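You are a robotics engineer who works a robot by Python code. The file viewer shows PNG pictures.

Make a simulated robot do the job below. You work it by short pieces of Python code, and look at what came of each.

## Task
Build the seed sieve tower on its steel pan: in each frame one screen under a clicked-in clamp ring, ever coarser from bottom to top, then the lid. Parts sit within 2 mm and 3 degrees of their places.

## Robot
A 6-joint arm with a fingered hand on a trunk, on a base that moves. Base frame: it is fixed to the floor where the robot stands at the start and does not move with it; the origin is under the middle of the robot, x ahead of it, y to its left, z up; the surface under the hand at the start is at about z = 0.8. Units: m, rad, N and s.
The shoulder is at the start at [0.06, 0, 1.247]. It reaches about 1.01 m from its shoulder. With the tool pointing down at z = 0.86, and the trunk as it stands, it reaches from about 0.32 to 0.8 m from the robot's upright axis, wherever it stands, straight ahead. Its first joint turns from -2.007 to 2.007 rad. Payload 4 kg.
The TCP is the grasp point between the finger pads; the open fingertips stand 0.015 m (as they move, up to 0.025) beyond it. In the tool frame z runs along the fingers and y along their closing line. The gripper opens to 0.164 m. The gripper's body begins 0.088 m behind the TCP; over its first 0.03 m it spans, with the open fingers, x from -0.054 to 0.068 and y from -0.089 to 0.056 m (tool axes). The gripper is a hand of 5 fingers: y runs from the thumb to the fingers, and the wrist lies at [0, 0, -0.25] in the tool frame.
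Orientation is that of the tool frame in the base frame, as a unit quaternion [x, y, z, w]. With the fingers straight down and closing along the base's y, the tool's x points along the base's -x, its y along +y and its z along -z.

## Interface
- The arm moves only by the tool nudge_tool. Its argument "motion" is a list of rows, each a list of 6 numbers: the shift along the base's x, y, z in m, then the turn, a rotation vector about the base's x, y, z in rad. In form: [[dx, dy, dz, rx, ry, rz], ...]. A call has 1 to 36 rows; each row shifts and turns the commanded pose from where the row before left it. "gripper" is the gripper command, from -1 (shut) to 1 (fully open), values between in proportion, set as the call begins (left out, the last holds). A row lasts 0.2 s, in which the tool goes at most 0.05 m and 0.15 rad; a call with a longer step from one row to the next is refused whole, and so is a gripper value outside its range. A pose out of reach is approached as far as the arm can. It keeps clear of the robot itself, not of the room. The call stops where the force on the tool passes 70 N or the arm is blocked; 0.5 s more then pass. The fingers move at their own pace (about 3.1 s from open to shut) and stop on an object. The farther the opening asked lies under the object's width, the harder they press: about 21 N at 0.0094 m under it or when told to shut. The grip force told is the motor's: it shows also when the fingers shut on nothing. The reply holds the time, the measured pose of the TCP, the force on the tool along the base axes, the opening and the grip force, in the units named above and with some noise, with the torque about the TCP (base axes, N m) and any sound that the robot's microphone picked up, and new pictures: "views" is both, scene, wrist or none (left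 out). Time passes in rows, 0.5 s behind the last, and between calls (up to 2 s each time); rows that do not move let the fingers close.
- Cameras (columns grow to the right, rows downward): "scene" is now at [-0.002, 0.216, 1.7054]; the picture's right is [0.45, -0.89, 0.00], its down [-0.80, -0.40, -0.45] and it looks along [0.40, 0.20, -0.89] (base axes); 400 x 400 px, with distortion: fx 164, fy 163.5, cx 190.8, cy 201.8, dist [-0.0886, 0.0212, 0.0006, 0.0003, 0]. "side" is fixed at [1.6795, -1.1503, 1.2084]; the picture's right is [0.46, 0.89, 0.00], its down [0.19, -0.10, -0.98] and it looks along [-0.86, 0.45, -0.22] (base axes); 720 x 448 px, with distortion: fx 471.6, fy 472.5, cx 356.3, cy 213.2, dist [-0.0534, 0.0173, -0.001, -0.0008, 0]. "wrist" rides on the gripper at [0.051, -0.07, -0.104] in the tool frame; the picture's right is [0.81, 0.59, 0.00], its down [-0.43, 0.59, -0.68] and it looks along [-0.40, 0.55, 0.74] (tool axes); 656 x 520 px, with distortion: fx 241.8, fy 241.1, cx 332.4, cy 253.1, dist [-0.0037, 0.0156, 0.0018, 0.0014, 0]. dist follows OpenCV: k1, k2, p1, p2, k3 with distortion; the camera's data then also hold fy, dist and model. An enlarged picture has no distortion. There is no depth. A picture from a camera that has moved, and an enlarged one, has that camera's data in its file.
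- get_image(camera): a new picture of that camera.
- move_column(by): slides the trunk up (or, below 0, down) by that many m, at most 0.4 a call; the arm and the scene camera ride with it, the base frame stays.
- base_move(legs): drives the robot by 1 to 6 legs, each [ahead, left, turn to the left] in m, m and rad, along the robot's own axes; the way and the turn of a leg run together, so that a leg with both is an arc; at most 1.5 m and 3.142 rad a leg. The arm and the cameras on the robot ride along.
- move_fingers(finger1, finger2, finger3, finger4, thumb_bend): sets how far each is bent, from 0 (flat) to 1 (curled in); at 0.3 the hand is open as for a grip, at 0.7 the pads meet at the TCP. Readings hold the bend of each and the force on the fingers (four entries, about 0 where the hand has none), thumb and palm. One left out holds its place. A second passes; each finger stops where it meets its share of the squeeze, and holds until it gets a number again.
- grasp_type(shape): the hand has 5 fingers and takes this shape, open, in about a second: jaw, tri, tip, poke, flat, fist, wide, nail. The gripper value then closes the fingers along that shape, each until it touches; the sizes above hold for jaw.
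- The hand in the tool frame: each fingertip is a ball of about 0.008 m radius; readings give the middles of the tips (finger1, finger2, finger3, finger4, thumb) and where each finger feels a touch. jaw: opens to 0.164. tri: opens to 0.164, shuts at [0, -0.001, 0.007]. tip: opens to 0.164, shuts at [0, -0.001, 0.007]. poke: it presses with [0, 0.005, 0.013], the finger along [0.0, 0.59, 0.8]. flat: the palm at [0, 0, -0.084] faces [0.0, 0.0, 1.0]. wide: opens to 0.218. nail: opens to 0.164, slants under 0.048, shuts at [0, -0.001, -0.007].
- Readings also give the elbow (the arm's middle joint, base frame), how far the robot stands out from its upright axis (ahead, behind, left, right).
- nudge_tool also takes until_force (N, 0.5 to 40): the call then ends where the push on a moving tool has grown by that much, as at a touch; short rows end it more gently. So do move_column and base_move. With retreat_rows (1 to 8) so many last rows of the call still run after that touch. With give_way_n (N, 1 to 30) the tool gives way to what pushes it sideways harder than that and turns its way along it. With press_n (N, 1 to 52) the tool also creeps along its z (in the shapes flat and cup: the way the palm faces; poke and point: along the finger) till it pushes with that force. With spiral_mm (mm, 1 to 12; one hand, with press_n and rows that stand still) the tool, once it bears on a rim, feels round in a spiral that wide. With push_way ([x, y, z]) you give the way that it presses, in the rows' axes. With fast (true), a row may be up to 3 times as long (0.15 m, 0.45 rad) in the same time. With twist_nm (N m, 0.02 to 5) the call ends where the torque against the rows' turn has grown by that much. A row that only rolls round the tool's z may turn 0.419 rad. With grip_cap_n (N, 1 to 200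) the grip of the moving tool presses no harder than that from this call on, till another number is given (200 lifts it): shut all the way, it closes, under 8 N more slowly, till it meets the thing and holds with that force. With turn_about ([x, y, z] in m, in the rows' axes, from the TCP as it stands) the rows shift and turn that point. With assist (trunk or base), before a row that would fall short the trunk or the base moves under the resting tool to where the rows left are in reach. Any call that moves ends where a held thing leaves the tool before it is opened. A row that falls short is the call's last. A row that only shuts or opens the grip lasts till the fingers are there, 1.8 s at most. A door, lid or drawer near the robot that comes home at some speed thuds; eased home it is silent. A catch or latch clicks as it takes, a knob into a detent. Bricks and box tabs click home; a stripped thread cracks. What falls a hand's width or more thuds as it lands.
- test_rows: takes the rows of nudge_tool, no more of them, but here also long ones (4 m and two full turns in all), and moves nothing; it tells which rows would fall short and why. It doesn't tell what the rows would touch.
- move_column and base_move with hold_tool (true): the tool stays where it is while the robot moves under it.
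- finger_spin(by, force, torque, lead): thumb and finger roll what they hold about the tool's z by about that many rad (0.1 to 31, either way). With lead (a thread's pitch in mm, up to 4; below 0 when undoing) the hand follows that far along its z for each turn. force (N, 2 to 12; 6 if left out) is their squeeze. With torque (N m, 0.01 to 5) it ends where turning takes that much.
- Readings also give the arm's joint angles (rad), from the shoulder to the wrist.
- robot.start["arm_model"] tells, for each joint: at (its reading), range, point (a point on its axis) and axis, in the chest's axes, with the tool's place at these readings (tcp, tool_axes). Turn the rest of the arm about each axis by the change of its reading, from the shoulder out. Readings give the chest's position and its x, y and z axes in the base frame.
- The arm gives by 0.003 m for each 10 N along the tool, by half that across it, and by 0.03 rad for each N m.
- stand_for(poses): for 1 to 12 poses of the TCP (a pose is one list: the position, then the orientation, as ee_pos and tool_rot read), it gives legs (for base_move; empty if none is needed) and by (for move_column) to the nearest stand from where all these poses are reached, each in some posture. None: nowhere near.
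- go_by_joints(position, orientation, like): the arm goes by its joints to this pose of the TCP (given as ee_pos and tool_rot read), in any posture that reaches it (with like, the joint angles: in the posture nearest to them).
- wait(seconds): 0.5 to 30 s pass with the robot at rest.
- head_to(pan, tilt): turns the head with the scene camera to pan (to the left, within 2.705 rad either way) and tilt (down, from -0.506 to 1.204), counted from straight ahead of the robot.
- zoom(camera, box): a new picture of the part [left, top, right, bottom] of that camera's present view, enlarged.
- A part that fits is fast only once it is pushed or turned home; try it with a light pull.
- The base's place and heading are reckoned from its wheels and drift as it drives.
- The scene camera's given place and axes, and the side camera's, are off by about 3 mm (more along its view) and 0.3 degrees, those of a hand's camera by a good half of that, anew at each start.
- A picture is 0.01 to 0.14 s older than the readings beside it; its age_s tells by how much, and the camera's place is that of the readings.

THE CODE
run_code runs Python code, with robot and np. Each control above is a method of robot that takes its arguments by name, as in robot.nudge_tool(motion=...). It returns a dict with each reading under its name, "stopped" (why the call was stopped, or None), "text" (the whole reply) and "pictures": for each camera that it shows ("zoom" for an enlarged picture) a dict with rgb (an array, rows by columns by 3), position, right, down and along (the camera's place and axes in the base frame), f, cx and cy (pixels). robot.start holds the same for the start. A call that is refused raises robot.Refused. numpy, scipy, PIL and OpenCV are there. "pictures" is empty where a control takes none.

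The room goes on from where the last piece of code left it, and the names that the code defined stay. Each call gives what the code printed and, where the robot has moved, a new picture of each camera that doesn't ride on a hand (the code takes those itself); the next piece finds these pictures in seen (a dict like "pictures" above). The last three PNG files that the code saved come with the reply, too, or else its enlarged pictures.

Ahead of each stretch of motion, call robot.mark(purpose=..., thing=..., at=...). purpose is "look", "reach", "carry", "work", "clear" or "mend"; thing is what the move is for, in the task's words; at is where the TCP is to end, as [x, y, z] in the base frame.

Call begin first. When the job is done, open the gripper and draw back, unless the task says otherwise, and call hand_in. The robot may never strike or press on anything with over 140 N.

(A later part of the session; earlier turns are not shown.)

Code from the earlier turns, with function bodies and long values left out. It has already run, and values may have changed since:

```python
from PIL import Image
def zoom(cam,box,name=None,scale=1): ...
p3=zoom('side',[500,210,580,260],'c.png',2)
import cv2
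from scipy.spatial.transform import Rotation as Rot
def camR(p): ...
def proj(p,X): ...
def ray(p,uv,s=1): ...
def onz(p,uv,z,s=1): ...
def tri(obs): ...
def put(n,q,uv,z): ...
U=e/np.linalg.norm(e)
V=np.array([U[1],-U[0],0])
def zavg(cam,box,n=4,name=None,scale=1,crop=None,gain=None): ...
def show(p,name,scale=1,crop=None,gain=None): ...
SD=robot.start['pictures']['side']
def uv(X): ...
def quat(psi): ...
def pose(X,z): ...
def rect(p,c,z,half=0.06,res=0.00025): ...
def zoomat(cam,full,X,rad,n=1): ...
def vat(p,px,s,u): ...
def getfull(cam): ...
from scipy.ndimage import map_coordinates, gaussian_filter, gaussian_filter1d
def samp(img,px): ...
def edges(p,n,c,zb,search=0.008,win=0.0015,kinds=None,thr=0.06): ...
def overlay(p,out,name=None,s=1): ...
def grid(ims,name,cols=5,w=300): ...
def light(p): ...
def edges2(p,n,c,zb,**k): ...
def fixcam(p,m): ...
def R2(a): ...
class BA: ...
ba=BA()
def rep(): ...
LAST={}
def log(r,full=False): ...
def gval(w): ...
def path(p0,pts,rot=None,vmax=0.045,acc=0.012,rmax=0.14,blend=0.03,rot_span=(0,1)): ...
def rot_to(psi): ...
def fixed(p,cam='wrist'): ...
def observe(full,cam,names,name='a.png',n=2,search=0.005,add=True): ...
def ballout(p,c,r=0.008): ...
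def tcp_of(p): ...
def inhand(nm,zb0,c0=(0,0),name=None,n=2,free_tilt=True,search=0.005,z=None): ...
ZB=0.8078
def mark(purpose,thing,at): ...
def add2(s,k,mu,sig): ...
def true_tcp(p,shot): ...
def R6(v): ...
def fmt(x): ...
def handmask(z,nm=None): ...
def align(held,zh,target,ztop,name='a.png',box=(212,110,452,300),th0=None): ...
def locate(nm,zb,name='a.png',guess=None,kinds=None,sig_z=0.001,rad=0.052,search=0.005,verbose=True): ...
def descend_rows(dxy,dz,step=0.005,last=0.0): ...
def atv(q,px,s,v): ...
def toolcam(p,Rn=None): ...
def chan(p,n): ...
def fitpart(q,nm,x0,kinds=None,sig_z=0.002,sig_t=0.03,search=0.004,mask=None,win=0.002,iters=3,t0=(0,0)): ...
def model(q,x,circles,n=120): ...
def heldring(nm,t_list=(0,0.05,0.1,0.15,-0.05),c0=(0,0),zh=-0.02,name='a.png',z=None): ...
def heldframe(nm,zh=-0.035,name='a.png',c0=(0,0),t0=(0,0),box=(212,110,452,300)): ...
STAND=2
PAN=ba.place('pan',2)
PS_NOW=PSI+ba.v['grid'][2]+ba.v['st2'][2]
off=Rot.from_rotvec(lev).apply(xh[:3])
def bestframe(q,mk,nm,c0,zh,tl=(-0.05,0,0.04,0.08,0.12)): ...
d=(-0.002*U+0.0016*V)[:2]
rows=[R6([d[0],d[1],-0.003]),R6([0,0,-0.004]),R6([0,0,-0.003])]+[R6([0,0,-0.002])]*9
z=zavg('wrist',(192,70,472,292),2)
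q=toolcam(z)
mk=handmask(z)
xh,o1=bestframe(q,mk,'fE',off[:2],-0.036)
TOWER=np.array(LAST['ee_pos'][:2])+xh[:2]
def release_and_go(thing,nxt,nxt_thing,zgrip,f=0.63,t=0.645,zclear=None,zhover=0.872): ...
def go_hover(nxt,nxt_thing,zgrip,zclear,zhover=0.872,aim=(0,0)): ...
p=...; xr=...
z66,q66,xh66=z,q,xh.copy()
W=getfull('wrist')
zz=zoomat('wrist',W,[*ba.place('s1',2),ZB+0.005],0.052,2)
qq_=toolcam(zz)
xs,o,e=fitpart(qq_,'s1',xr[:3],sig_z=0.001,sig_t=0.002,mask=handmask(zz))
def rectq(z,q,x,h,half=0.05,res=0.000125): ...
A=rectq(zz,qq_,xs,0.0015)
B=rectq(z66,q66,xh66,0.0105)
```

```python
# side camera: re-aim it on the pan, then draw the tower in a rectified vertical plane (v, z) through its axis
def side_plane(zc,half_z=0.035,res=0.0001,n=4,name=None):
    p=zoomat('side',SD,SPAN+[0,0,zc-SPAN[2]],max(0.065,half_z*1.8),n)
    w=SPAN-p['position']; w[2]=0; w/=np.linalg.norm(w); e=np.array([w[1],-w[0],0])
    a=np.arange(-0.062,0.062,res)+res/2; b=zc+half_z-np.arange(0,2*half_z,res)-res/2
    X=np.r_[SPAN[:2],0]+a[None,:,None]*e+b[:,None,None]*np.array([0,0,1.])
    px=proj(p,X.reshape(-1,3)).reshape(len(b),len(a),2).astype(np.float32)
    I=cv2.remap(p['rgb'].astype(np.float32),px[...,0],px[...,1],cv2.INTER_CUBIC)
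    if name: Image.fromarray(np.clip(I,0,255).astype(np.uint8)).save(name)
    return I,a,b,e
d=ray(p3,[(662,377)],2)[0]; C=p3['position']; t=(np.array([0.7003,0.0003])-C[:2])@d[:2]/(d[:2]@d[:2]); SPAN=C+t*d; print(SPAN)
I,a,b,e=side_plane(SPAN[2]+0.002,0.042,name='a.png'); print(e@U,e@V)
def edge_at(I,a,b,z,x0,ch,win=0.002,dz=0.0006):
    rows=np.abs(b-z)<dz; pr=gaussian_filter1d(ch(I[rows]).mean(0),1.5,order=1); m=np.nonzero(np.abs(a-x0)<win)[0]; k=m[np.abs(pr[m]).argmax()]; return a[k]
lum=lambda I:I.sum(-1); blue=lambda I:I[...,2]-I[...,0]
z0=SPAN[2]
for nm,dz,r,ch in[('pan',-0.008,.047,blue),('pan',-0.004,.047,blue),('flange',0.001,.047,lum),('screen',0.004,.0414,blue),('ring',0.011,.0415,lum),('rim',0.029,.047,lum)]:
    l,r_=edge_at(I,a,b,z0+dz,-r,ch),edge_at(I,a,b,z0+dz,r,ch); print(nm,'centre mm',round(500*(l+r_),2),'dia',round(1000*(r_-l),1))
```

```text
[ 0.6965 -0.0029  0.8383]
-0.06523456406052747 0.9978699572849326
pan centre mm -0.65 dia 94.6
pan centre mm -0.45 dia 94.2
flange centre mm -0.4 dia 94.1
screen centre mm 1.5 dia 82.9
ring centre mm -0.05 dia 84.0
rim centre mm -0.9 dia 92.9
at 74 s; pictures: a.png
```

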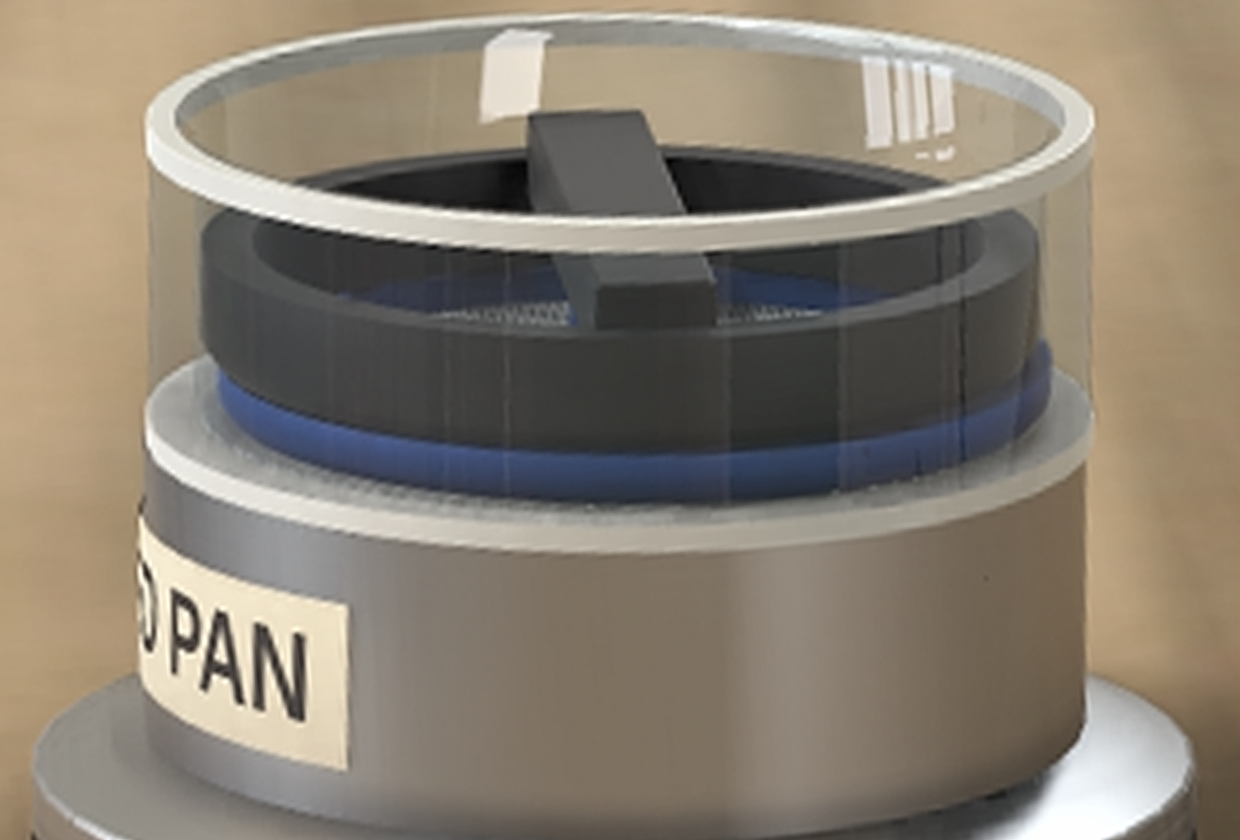

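```python
S=getfull('scene'); zs=zoomat('scene',S,np.r_[TOWER,0.85],0.06,8); zf=fixed(zs,'scene')
xf,o,e=fitpart(zf,'fE',[*TOWER,0.830],kinds=[('fo',.047,.038,'far',1),('fi',.044,.038,'near',-1)],sig_z=0.0003,sig_t=0.001); print(xf,e)
ims=[]
for du,dv in[(0,0),(-0.0006,0.0017)]:
    xs_=xf.copy(); xs_[:3]+=du*U+dv*V
    ims.append(overlay(zs,model(zf,xf,[(.047,.038),(.047,.008),(.0368,.024),(.042,.024)],70)+model(zf,xs_,[(.0417,.0105),(.0367,.0115)],160),None,3)[150:1050,150:1050])
show(zs,'b.png',3,gain=0.7)
Image.fromarray(np.hstack(ims)).save('a.png')
```

```text
[ 0.6998  0.009   0.8301  0.0001 -0.0004] 0.5953110302940601
at 74 s; pictures: b.png, a.png
```

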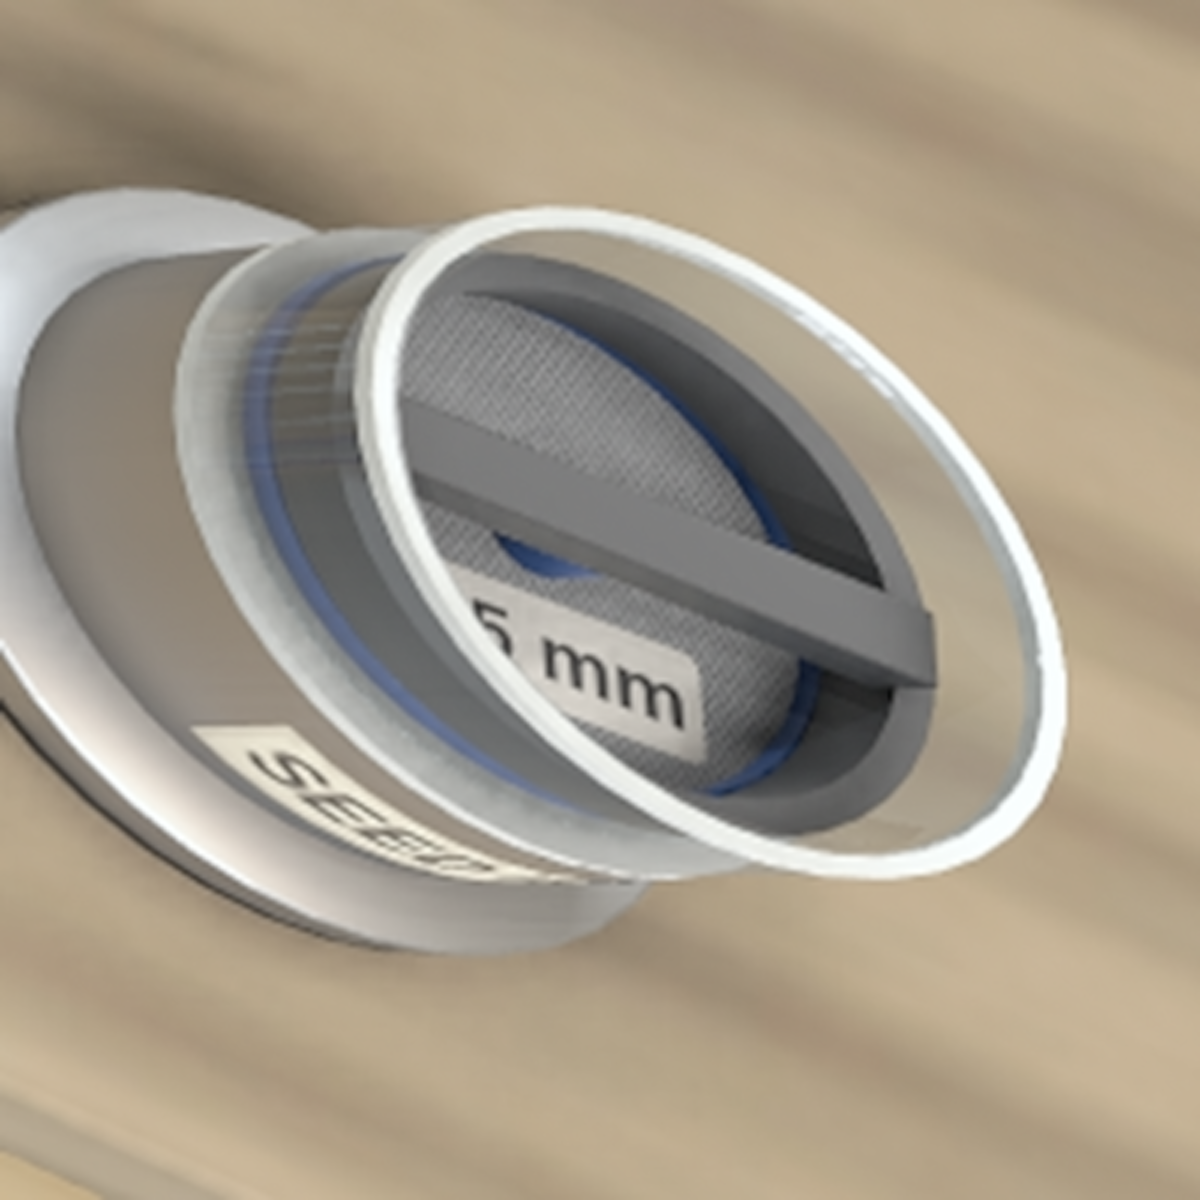

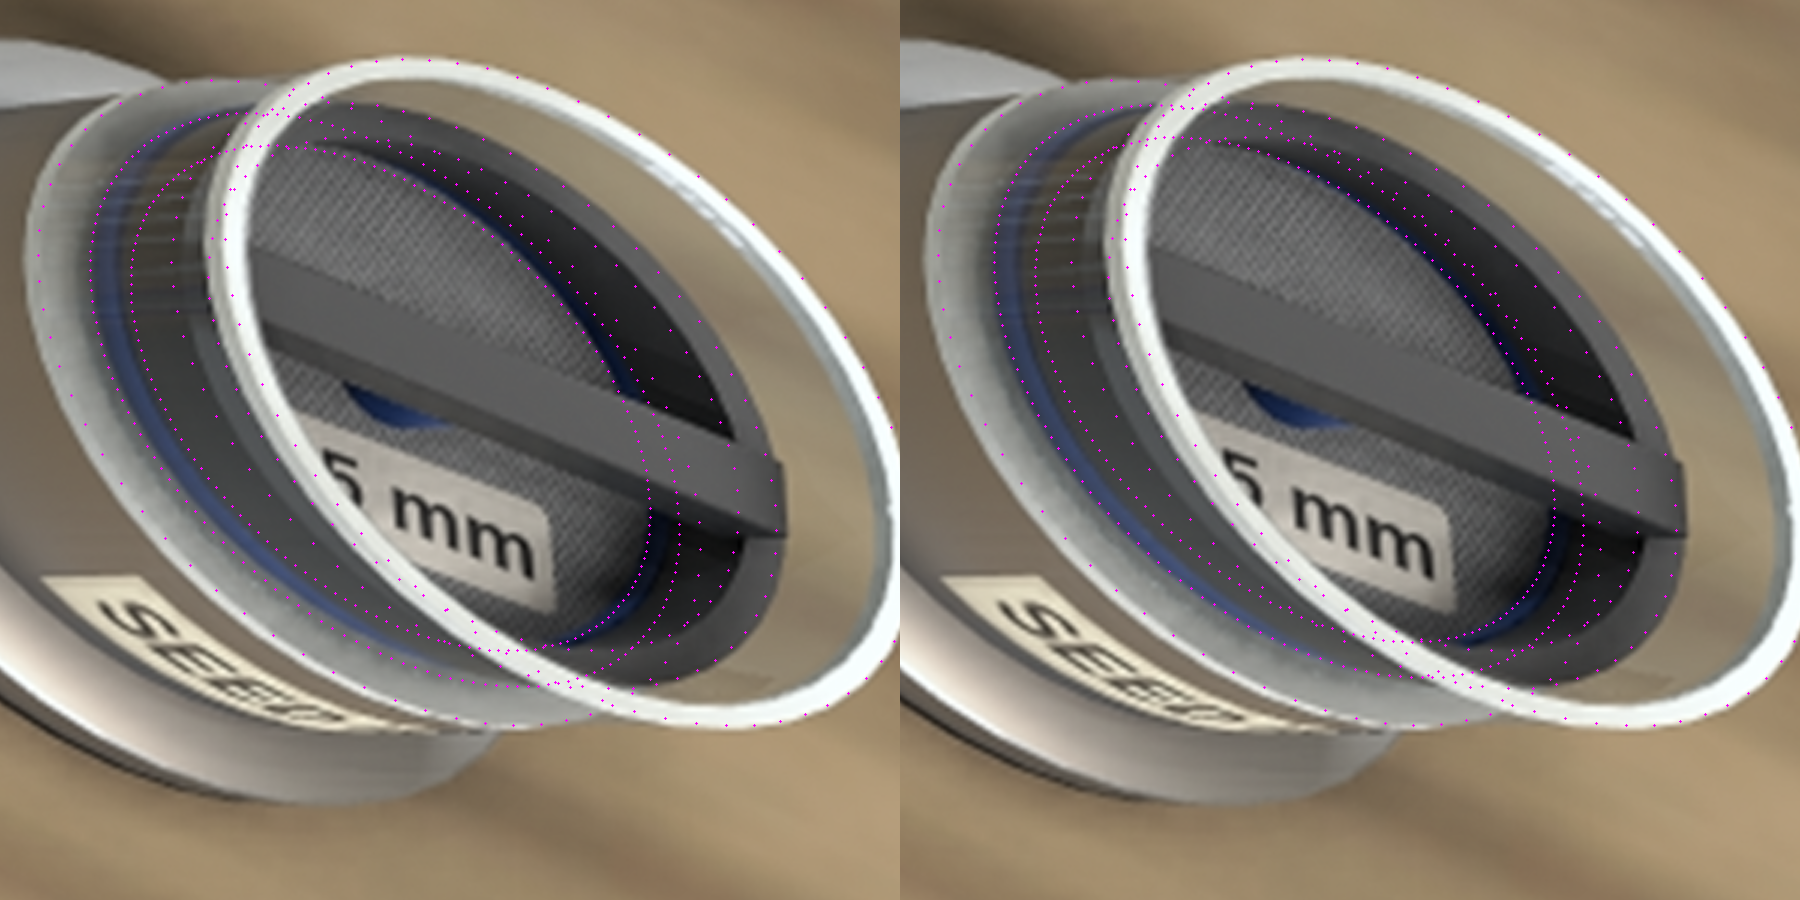

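```python
def heldscreen(nm,zh=-0.0195,name='a.png',c0=(0,0),tl=(0,),box=(212,110,452,300),z=None):
    if z is None: z=zavg('wrist',box,2)
    q=toolcam(z); mk=handmask(z); best=None
    for tu in tl:
        xh,o1,e1=fitpart(q,nm,[c0[0],c0[1],zh],mask=mk,sig_z=0.0015,sig_t=0.06,t0=(U*tu)[:2]); sc=e1/np.sqrt(sum(len(p_) for k,p_ in o1))
        if best is None or sc<best[3]: best=(xh,o1,e1,sc)
    print(nm,'held',fmt(best[0]),round(best[2],2),[len(p_) for k,p_ in best[1]])
    if name: overlay(z,best[1],name,2)
    return best[0],z,q,mk
def fing(): print('  bend',LAST['bend'],'tips',[LAST['fingertips'][i] for i in(1,2,4)])
d=xr[:2]-(-0.001*U-0.0003*V)[:2]
log(robot.nudge_tool(motion=descend_rows(d,xr[2]+0.019),until_force=2.5,grip_cap_n=10))
xh,z,q,mk=heldscreen('s1',name=None)
log(robot.move_fingers(finger2=0.75,finger3=0.75,thumb_bend=0.69)); fing()
xh,z,q,mk=heldscreen('s1')
```

```text
t: 76.5 | ee_pos: [0.0748, 0.7622, 0.8277] | force: [0.2, 0.3, 0.2] | ft_torque: [-0.01, 0.03, -0.05] | grip_width: 0.1008 | grip_force: 0.2 | finger forces: [0.0, 0.0, 0.1, 0.1, 0.0, 0.0] | joints allow a turn about the tool's z of: [2.269, -3.665]
s1 held u,v,z mm [ -0.5  -1.4 -20.1] tilt deg [0.2 0.2] 0.45 [36, 38, 38]
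t: 77.7 | ee_pos: [0.0747, 0.7624, 0.828] | force: [0.5, -0.4, -0.3] | mean force: [0.08, -0.13, -0.28] | ft_torque: [0.0, 0.02, -0.03] | grip_width: 0.1024 | grip_force: 1.2 | finger forces: [0.0, 0.4, 0.8, 0.0, 0.9, 0.1] | touch: [-, [0.0038, 0.0055, 0.0101], [-0.0043, 0.007, 0.0095], -, [-0.0013, -0.0055, 0.0109]]
  bend [0.0, 0.68, 0.67, 1.0, 0.69] tips [[0.0076, 0.011, 0.0062], [-0.0089, 0.0128, 0.0062], [-0.0001, -0.011, 0.0078]]
s1 held u,v,z mm [ -0.7   0.7 -20.5] tilt deg [ 0.5 -0.1] 0.5 [39, 41, 39]
at 78 s; pictures: scene, side, a.png
```

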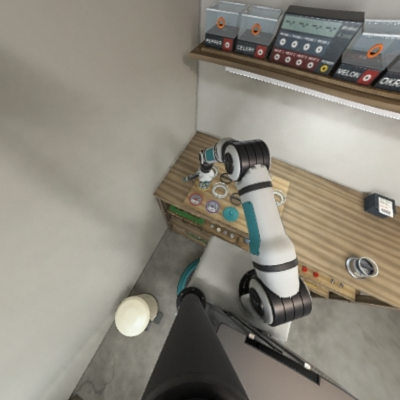

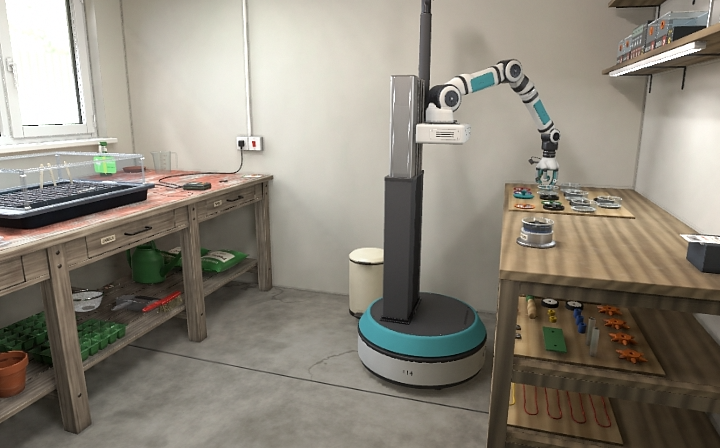

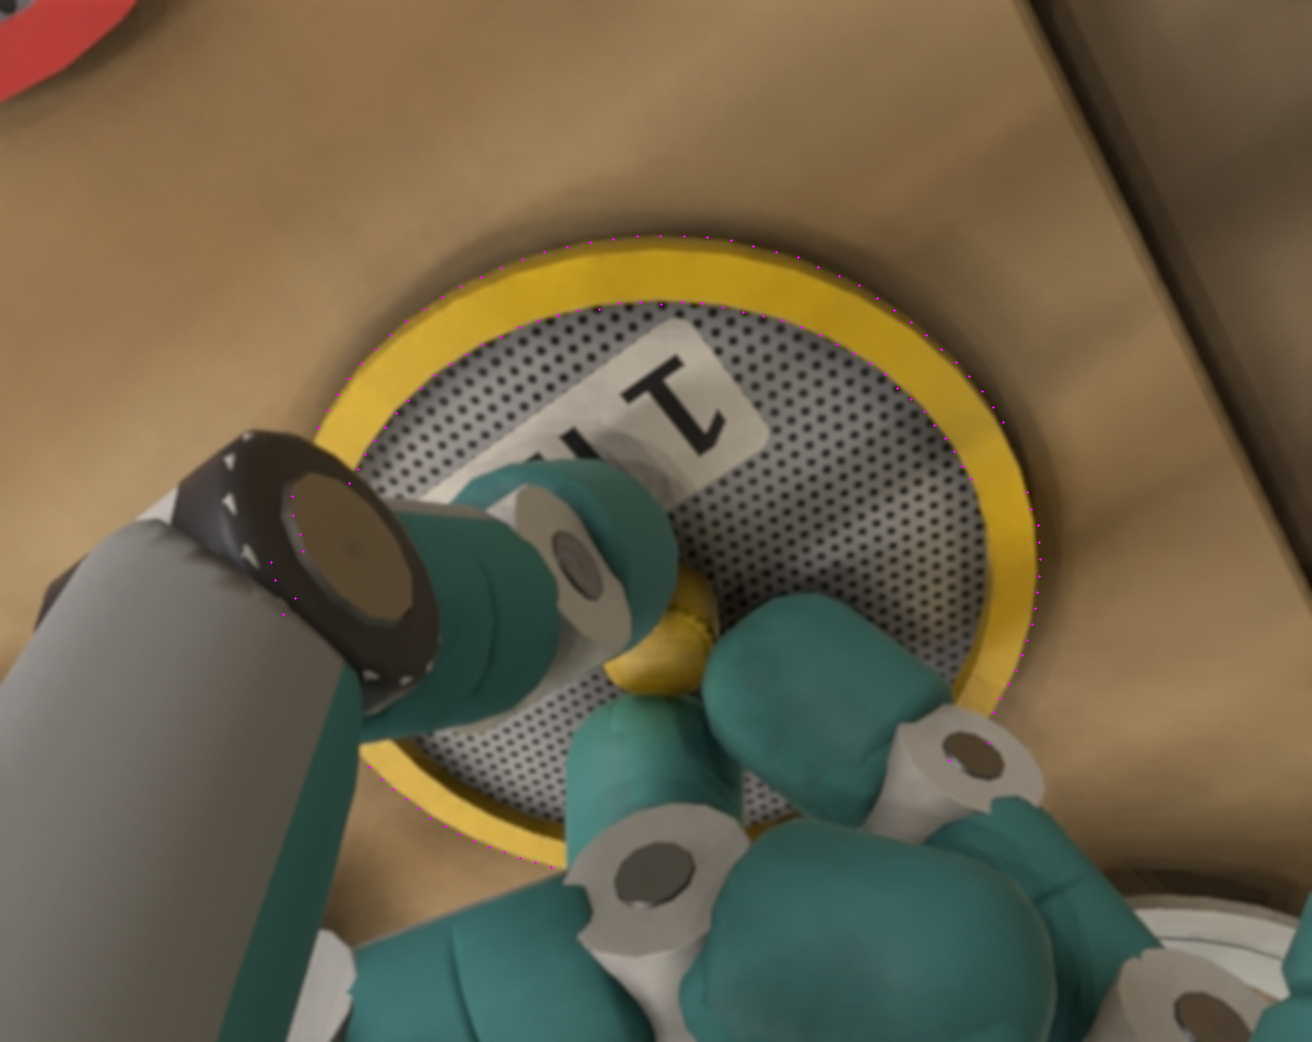

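```python
log(robot.nudge_tool(motion=[R6([0,0,-0.0018])]+[[0]*6]*3)); fing()
xh,z,q,mk=heldscreen('s1')
```

```text
t: 78.6 | ee_pos: [0.0764, 0.7637, 0.8289] | force: [0.0, -0.5, 2.3] | mean force: [0.79, -0.76, 2.91] | ft_torque: [0.01, 0.0, -0.03] | grip_width: 0.1024 | grip_force: 3.8 | finger forces: [0.1, 2.0, 2.8, 0.1, 2.7, 0.0] | touch: [-, [0.0029, 0.0067, 0.0092], [-0.0037, 0.0066, 0.0092], -, [-0.0011, -0.0044, 0.0101]] | joints allow a turn about the tool's z of: [2.269, -3.665]
  bend [0.0, 0.69, 0.68, 1.0, 0.69] tips [[0.0071, 0.0084, 0.0055], [-0.0077, 0.0112, 0.0059], [-0.0001, -0.011, 0.0078]]
s1 held u,v,z mm [ -0.9  -0.  -20.5] tilt deg [ 0.6 -0. ] 0.47 [35, 40, 39]
at 79 s; pictures: scene, side, a.png
```

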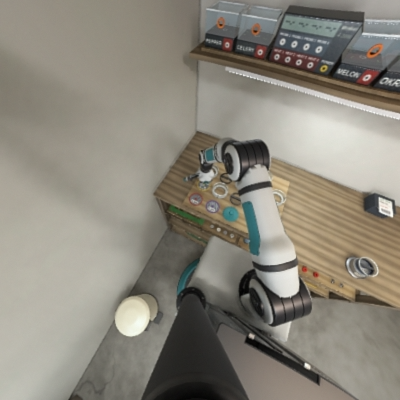

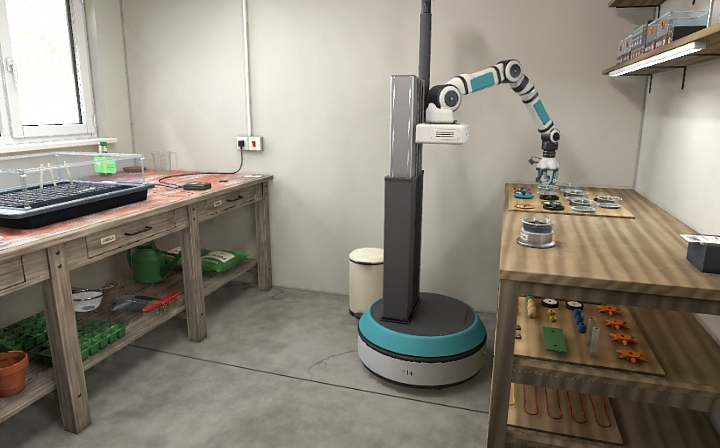

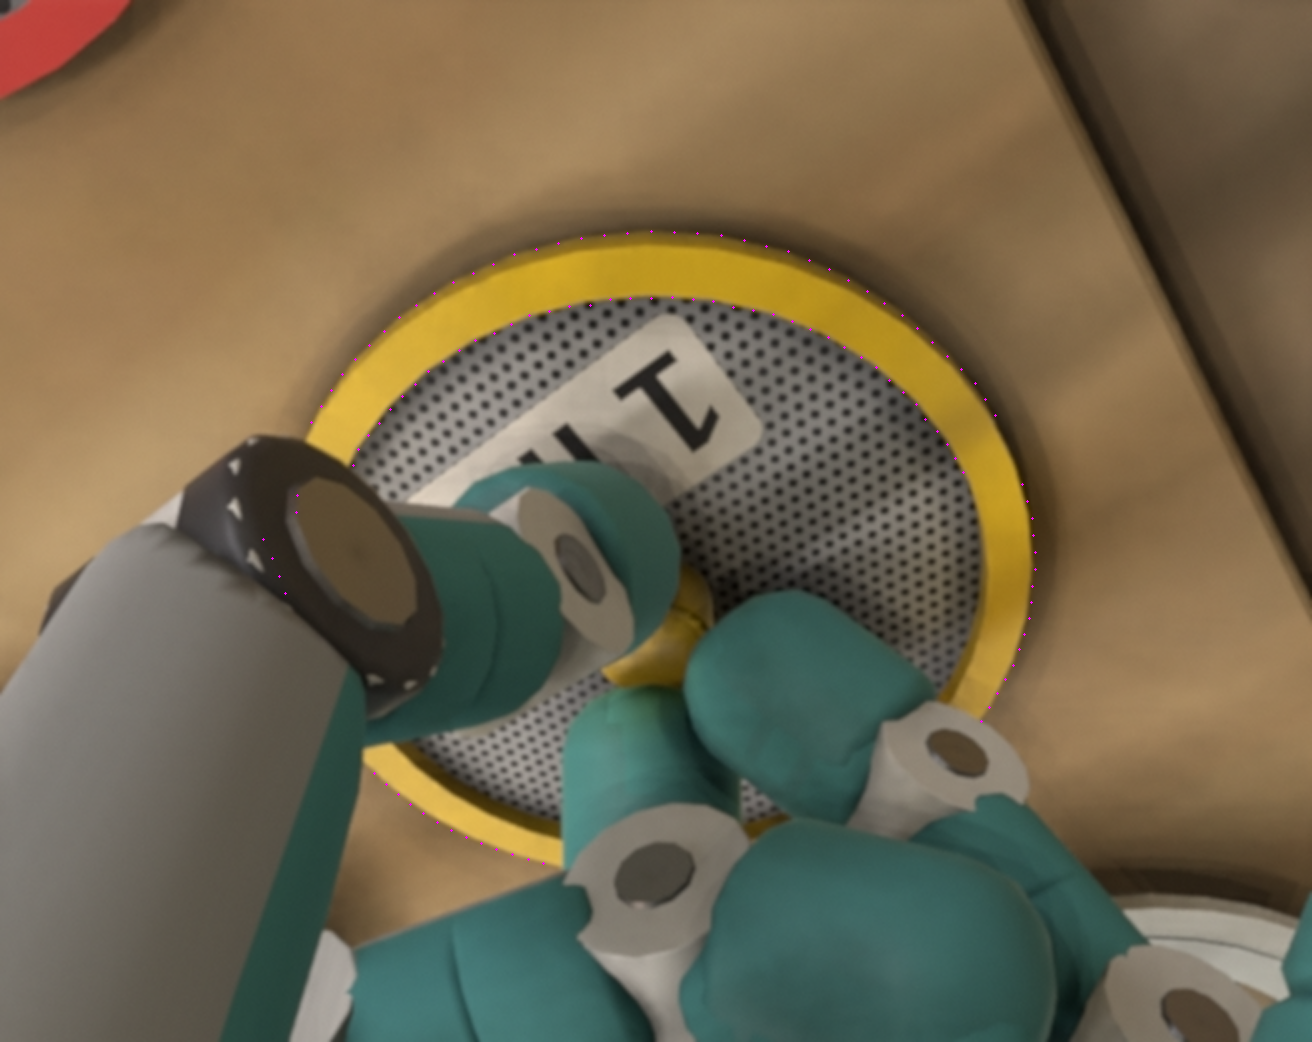

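```python
mark('mend','1 mm screen',np.array(LAST['ee_pos'])-[0,0,0.003])
log(robot.move_fingers(finger2=0.655,finger3=0.655,thumb_bend=0.655)); fing()
log(robot.nudge_tool(motion=[R6([0,0,-0.0015])]*4,until_force=2.5))
xh,z,q,mk=heldscreen('s1',zh=-0.018,name=None)
log(robot.move_fingers(finger2=0.73,finger3=0.73,thumb_bend=0.69)); fing()
xh,z,q,mk=heldscreen('s1',zh=-0.018)
```

```text
t: 79.6 | ee_pos: [0.0747, 0.7629, 0.827] | force: [-0.9, 0.2, -0.3] | mean force: [0.16, -0.03, 0.98] | ft_torque: [0.03, 0.03, -0.03] | grip_width: 0.1009 | grip_force: 0.1 | finger forces: [0.0, 0.0, 0.0, 0.1, 0.0, 0.0]
  bend [0.0, 0.66, 0.66, 1.0, 0.65] tips [[0.0104, 0.0144, 0.0046], [-0.0102, 0.0141, 0.0059], [0.0002, -0.0188, 0.0064]]
t: 80.7 | ee_pos: [0.075, 0.7643, 0.8267] | force: [-0.7, 0.0, 0.7] | ft_torque: [0.01, 0.02, 0.03] | grip_width: 0.1009 | grip_force: 0.3 | finger forces: [0.0, 0.1, 0.0, 0.0, 0.7, 0.0] | touch: [-, -, -, -, [-0.0022, -0.0204, 0.0163]] | joints allow a turn about the tool's z of: [2.269, -3.665] | stopped in row 3: the force on the tool changed by as much as was asked; the commanded pose now lies on the row's line, as far along as the tool got
s1 held u,v,z mm [ -1.4   0.3 -18. ] tilt deg [-0.1  0. ] 0.5 [39, 37, 38]
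t: 82.0 | ee_pos: [0.0749, 0.7648, 0.8275] | force: [0.0, -1.4, 5.2] | mean force: [0.06, -0.52, 2.15] | ft_torque: [0.04, -0.01, 0.01] | grip_width: 0.1025 | grip_force: 5.7 | finger forces: [0.0, 1.8, 5.2, 0.0, 4.7, 0.0] | touch: [-, [0.0026, 0.0057, 0.0083], [-0.0076, 0.0088, 0.013], -, [-0.0012, -0.0054, 0.0084]]
  bend [0.0, 0.67, 0.66, 1.0, 0.7] tips [[0.0069, 0.0116, 0.008], [-0.0083, 0.0127, 0.0084], [-0.0001, -0.0111, 0.0081]]
s1 held u,v,z mm [ -1.1   0.1 -19.1] tilt deg [0.5 0.1] 0.45 [35, 40, 39]
at 82 s; pictures: scene, side, a.png
```

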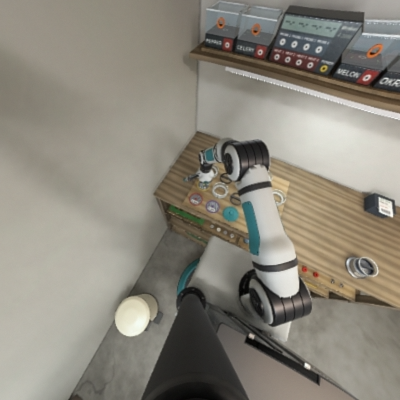

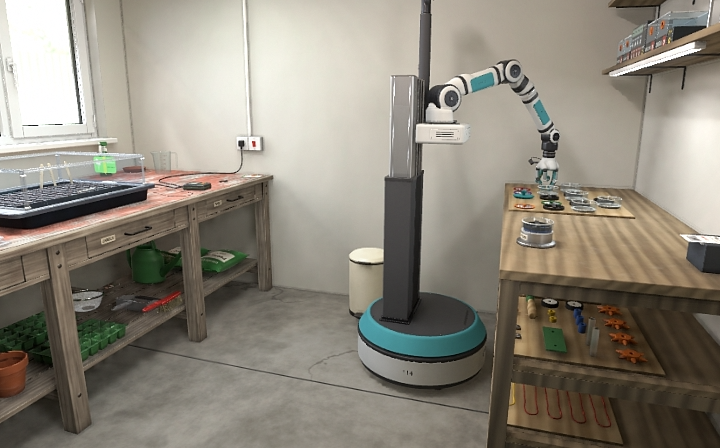

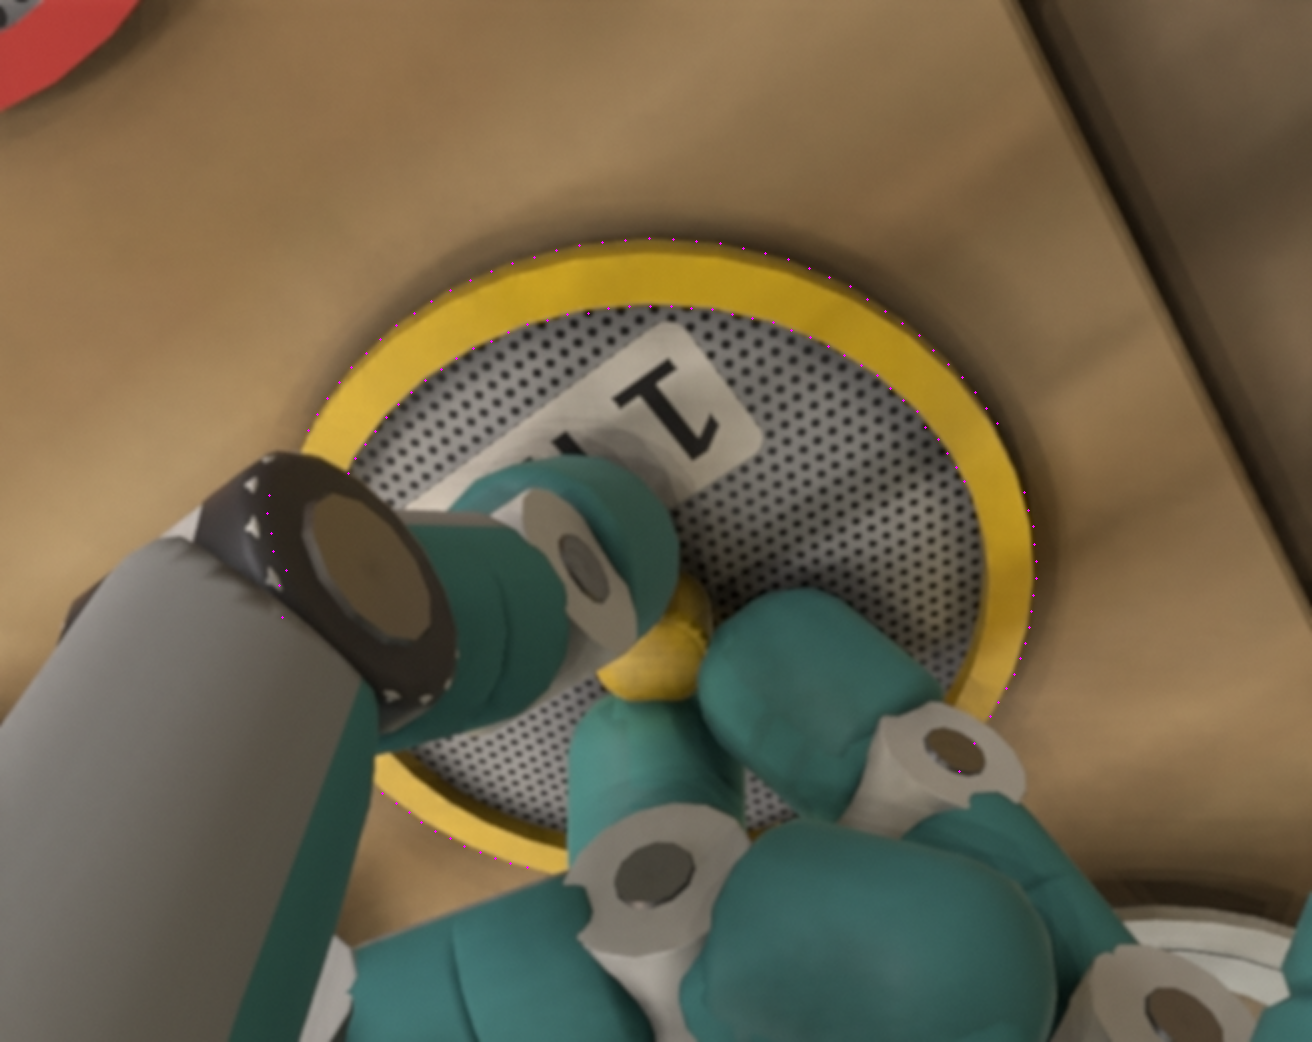

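```python
def carry_over(thing,src,dst,xh,gap=0.005,zend=0.029,ztravel=0.885,shift=(0,0)):
    now=np.array(LAST['ee_pos']); c=ba.place(dst,STAND)-xh[:2]+np.array(shift)
    tgt=np.r_[c,ZB+0.038+gap-xh[2]+0.001]
    mark('carry',thing,[*c,ZB+zend])
    rows=path(now,[[*now[:2],ztravel],[*c,ztravel],tgt],acc=0.007,vmax=0.04,blend=0.012)
    t=robot.test_rows(motion=rows)['text'].split('\n')[0]; print(len(rows),t); assert t.startswith('every')
    log(robot.nudge_tool(motion=rows)); fing()
def frame_under(nm,z,q,mk,xh,name='a.png',held=None,c0=None):
    T=np.array(LAST['ee_pos']); c0=ba.place(nm,STAND)-T[:2] if c0 is None else c0
    xt,o2,e2=fitpart(q,nm,[*c0,ZB-T[2]],sig_z=0.0008,sig_t=0.002,mask=mk,search=0.005)
    d=xt[:2]-xh[:2]; print(nm,fmt(xt),round(e2,2),[len(p_) for k,p_ in o2],'d uv mm',np.round(1000*np.array([d@U[:2],d@V[:2]]),1),'gap',round(1000*(xh[2]-xt[2]-.038),1))
    if name: overlay(z,o2+model(q,xh,held,70),name,2)
    return xt,d
SCR=[(.0416,.004),(.0366,.004)]; RNG=[(.0418,.01),(.0365,.01)]
carry_over('1 mm screen','s1','fF',xh)
xh,z,q,mk=heldscreen('s1',zh=-0.02,tl=(-0.08,0,0.08),name=None)
xt,d=frame_under('fF',z,q,mk,xh,held=SCR)
p=zoomat('side',SD,np.array(LAST['ee_pos'])-[0,0,.03],0.05); show(p,'b.png',2)
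```

```text
10 every row is in reach
t: 84.7 | ee_pos: [0.1567, 0.8418, 0.8706] | force: [-0.2, -0.1, -0.2] | ft_torque: [0.0, -0.01, -0.01] | grip_width: 0.1024 | grip_force: 0.1 | finger forces: [0.1, 0.0, 0.0, 0.0, 0.0, 0.0] | joints allow a turn about the tool's z of: [2.269, -3.491] | stopped in row 10: the held thing left the tool; the commanded pose is now the measured one
  bend [0.0, 0.69, 0.67, 1.0, 0.69] tips [[0.0062, 0.008, 0.0069], [-0.0079, 0.0087, 0.0081], [-0.0001, -0.0098, 0.006]]
s1 held u,v,z mm [  7.3  -1.7 -20.2] tilt deg [ 7.8 -0.8] 1.84 [17, 37, 34]
fF u,v,z mm [  1.7  -0.6 -62.6] tilt deg [ 0. -0.] 0.38 [40, 37, 34] d uv mm [-5.6  1.1] gap 4.3
at 85 s; pictures: scene, side, a.png, b.png
```

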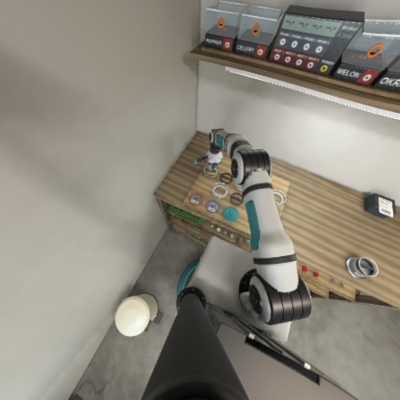

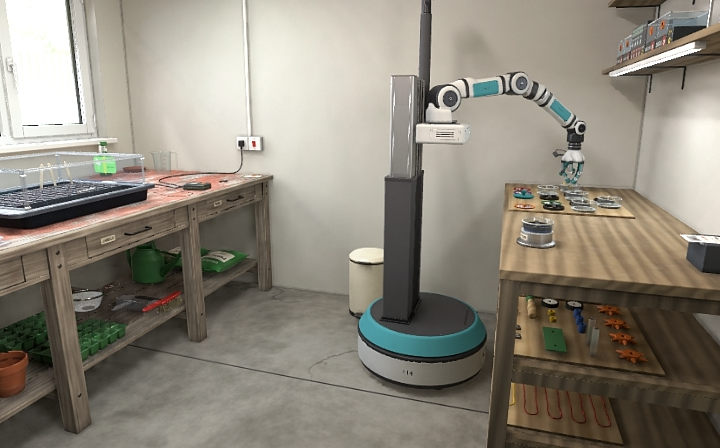

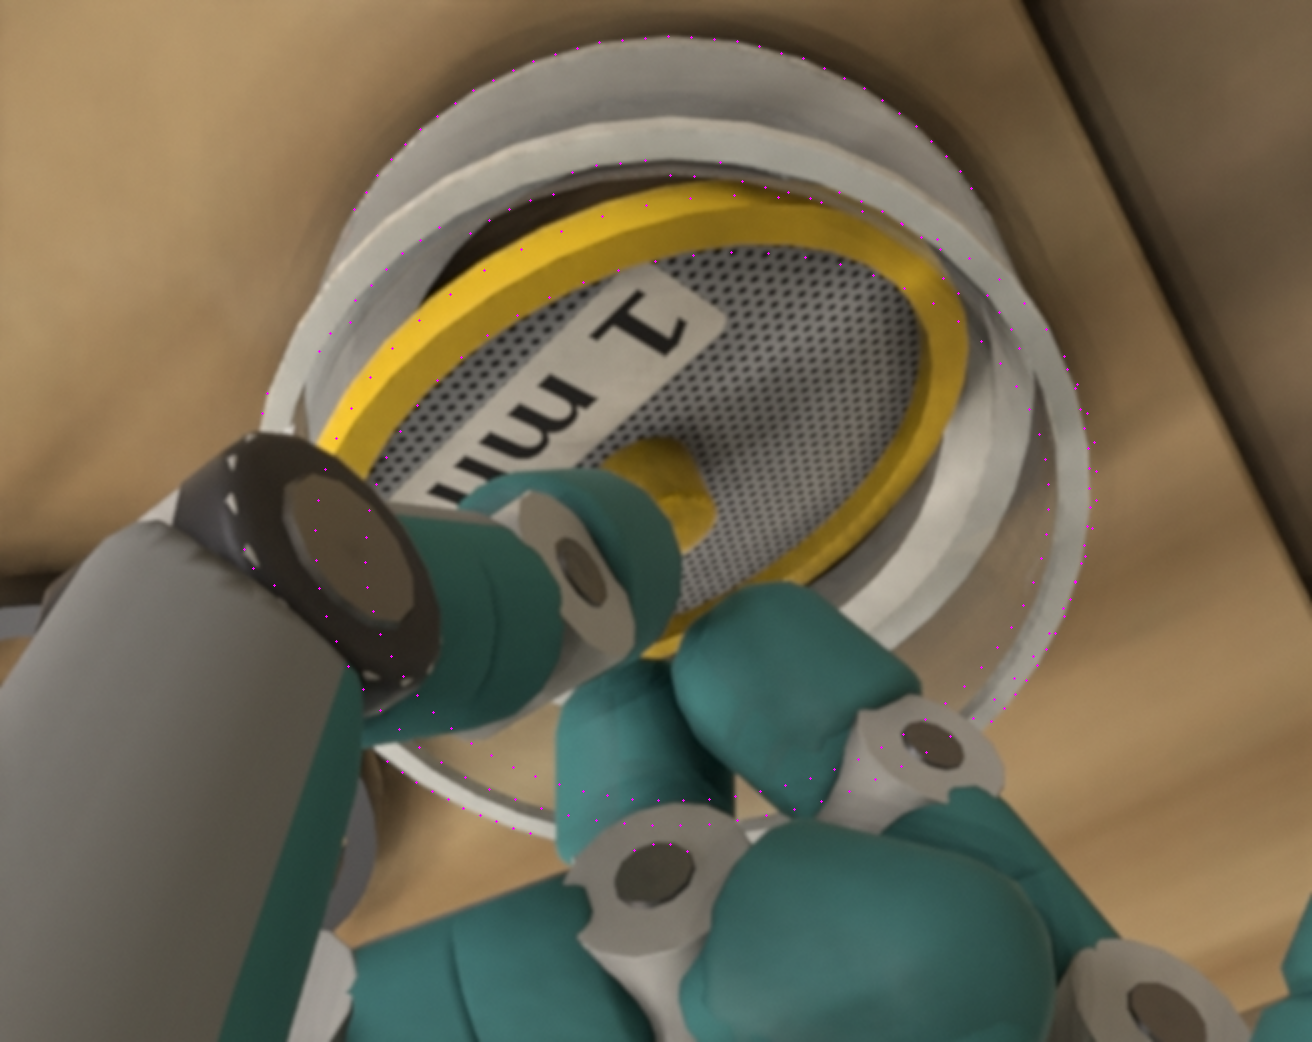

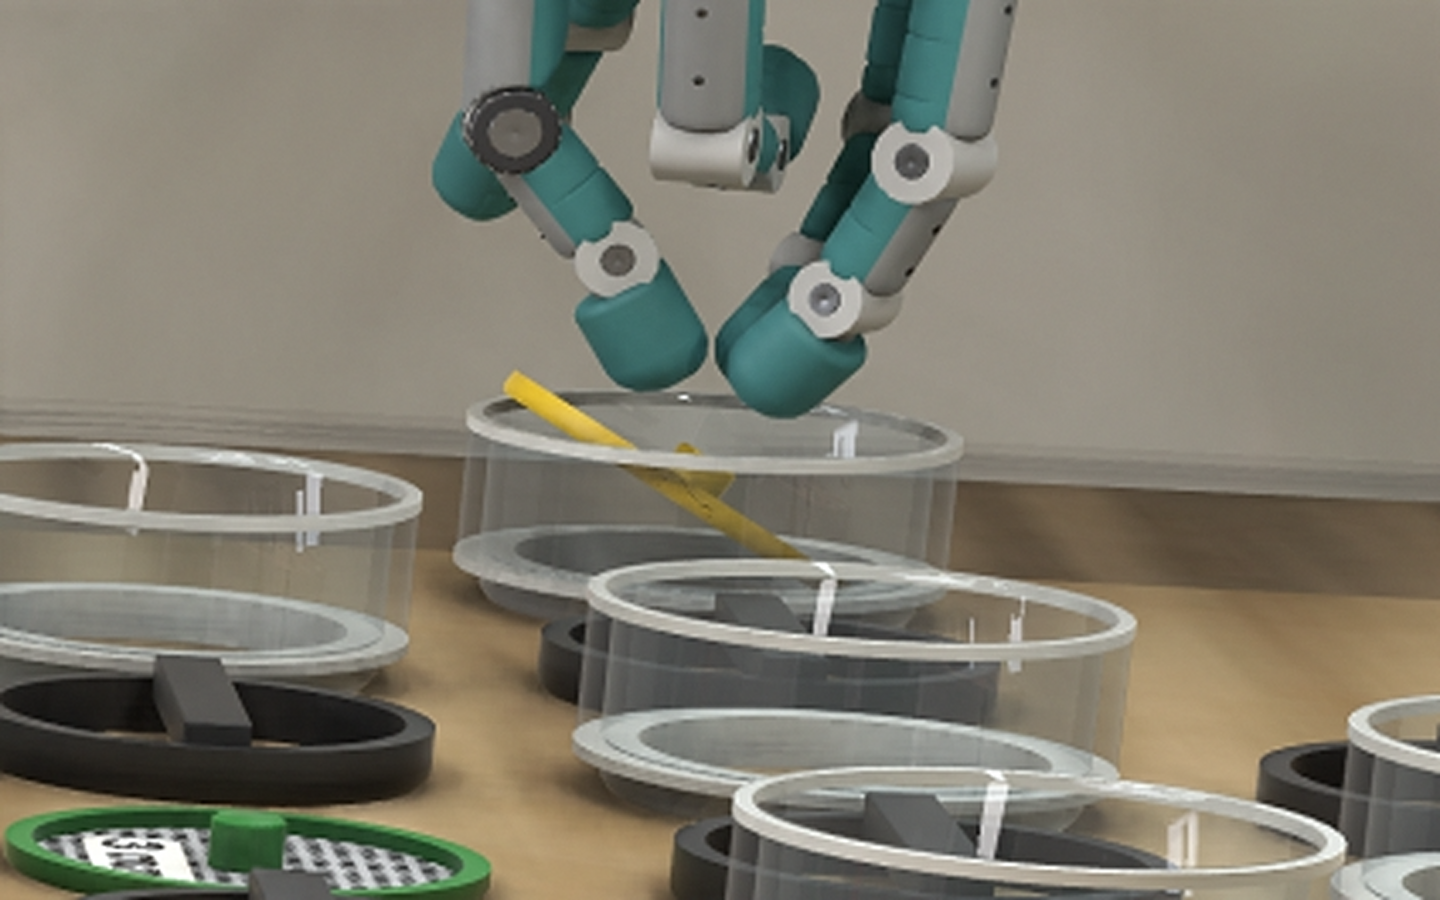

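```python
z=zavg('wrist',(212,110,452,300),3,'a.png',2,gain=0.8); q=toolcam(z); mk=handmask(z)
p=zoomat('side',SD,np.array(LAST['ee_pos'])-[0,0,.04],0.05,3); show(p,'b.png',2)
S=getfull('scene'); zs=zoomat('scene',S,np.r_[ba.place('fF',2),0.83],0.065,3); show(zs,'c.png',2.4)
```

```text
at 85 s; pictures: a.png, b.png, c.png
```

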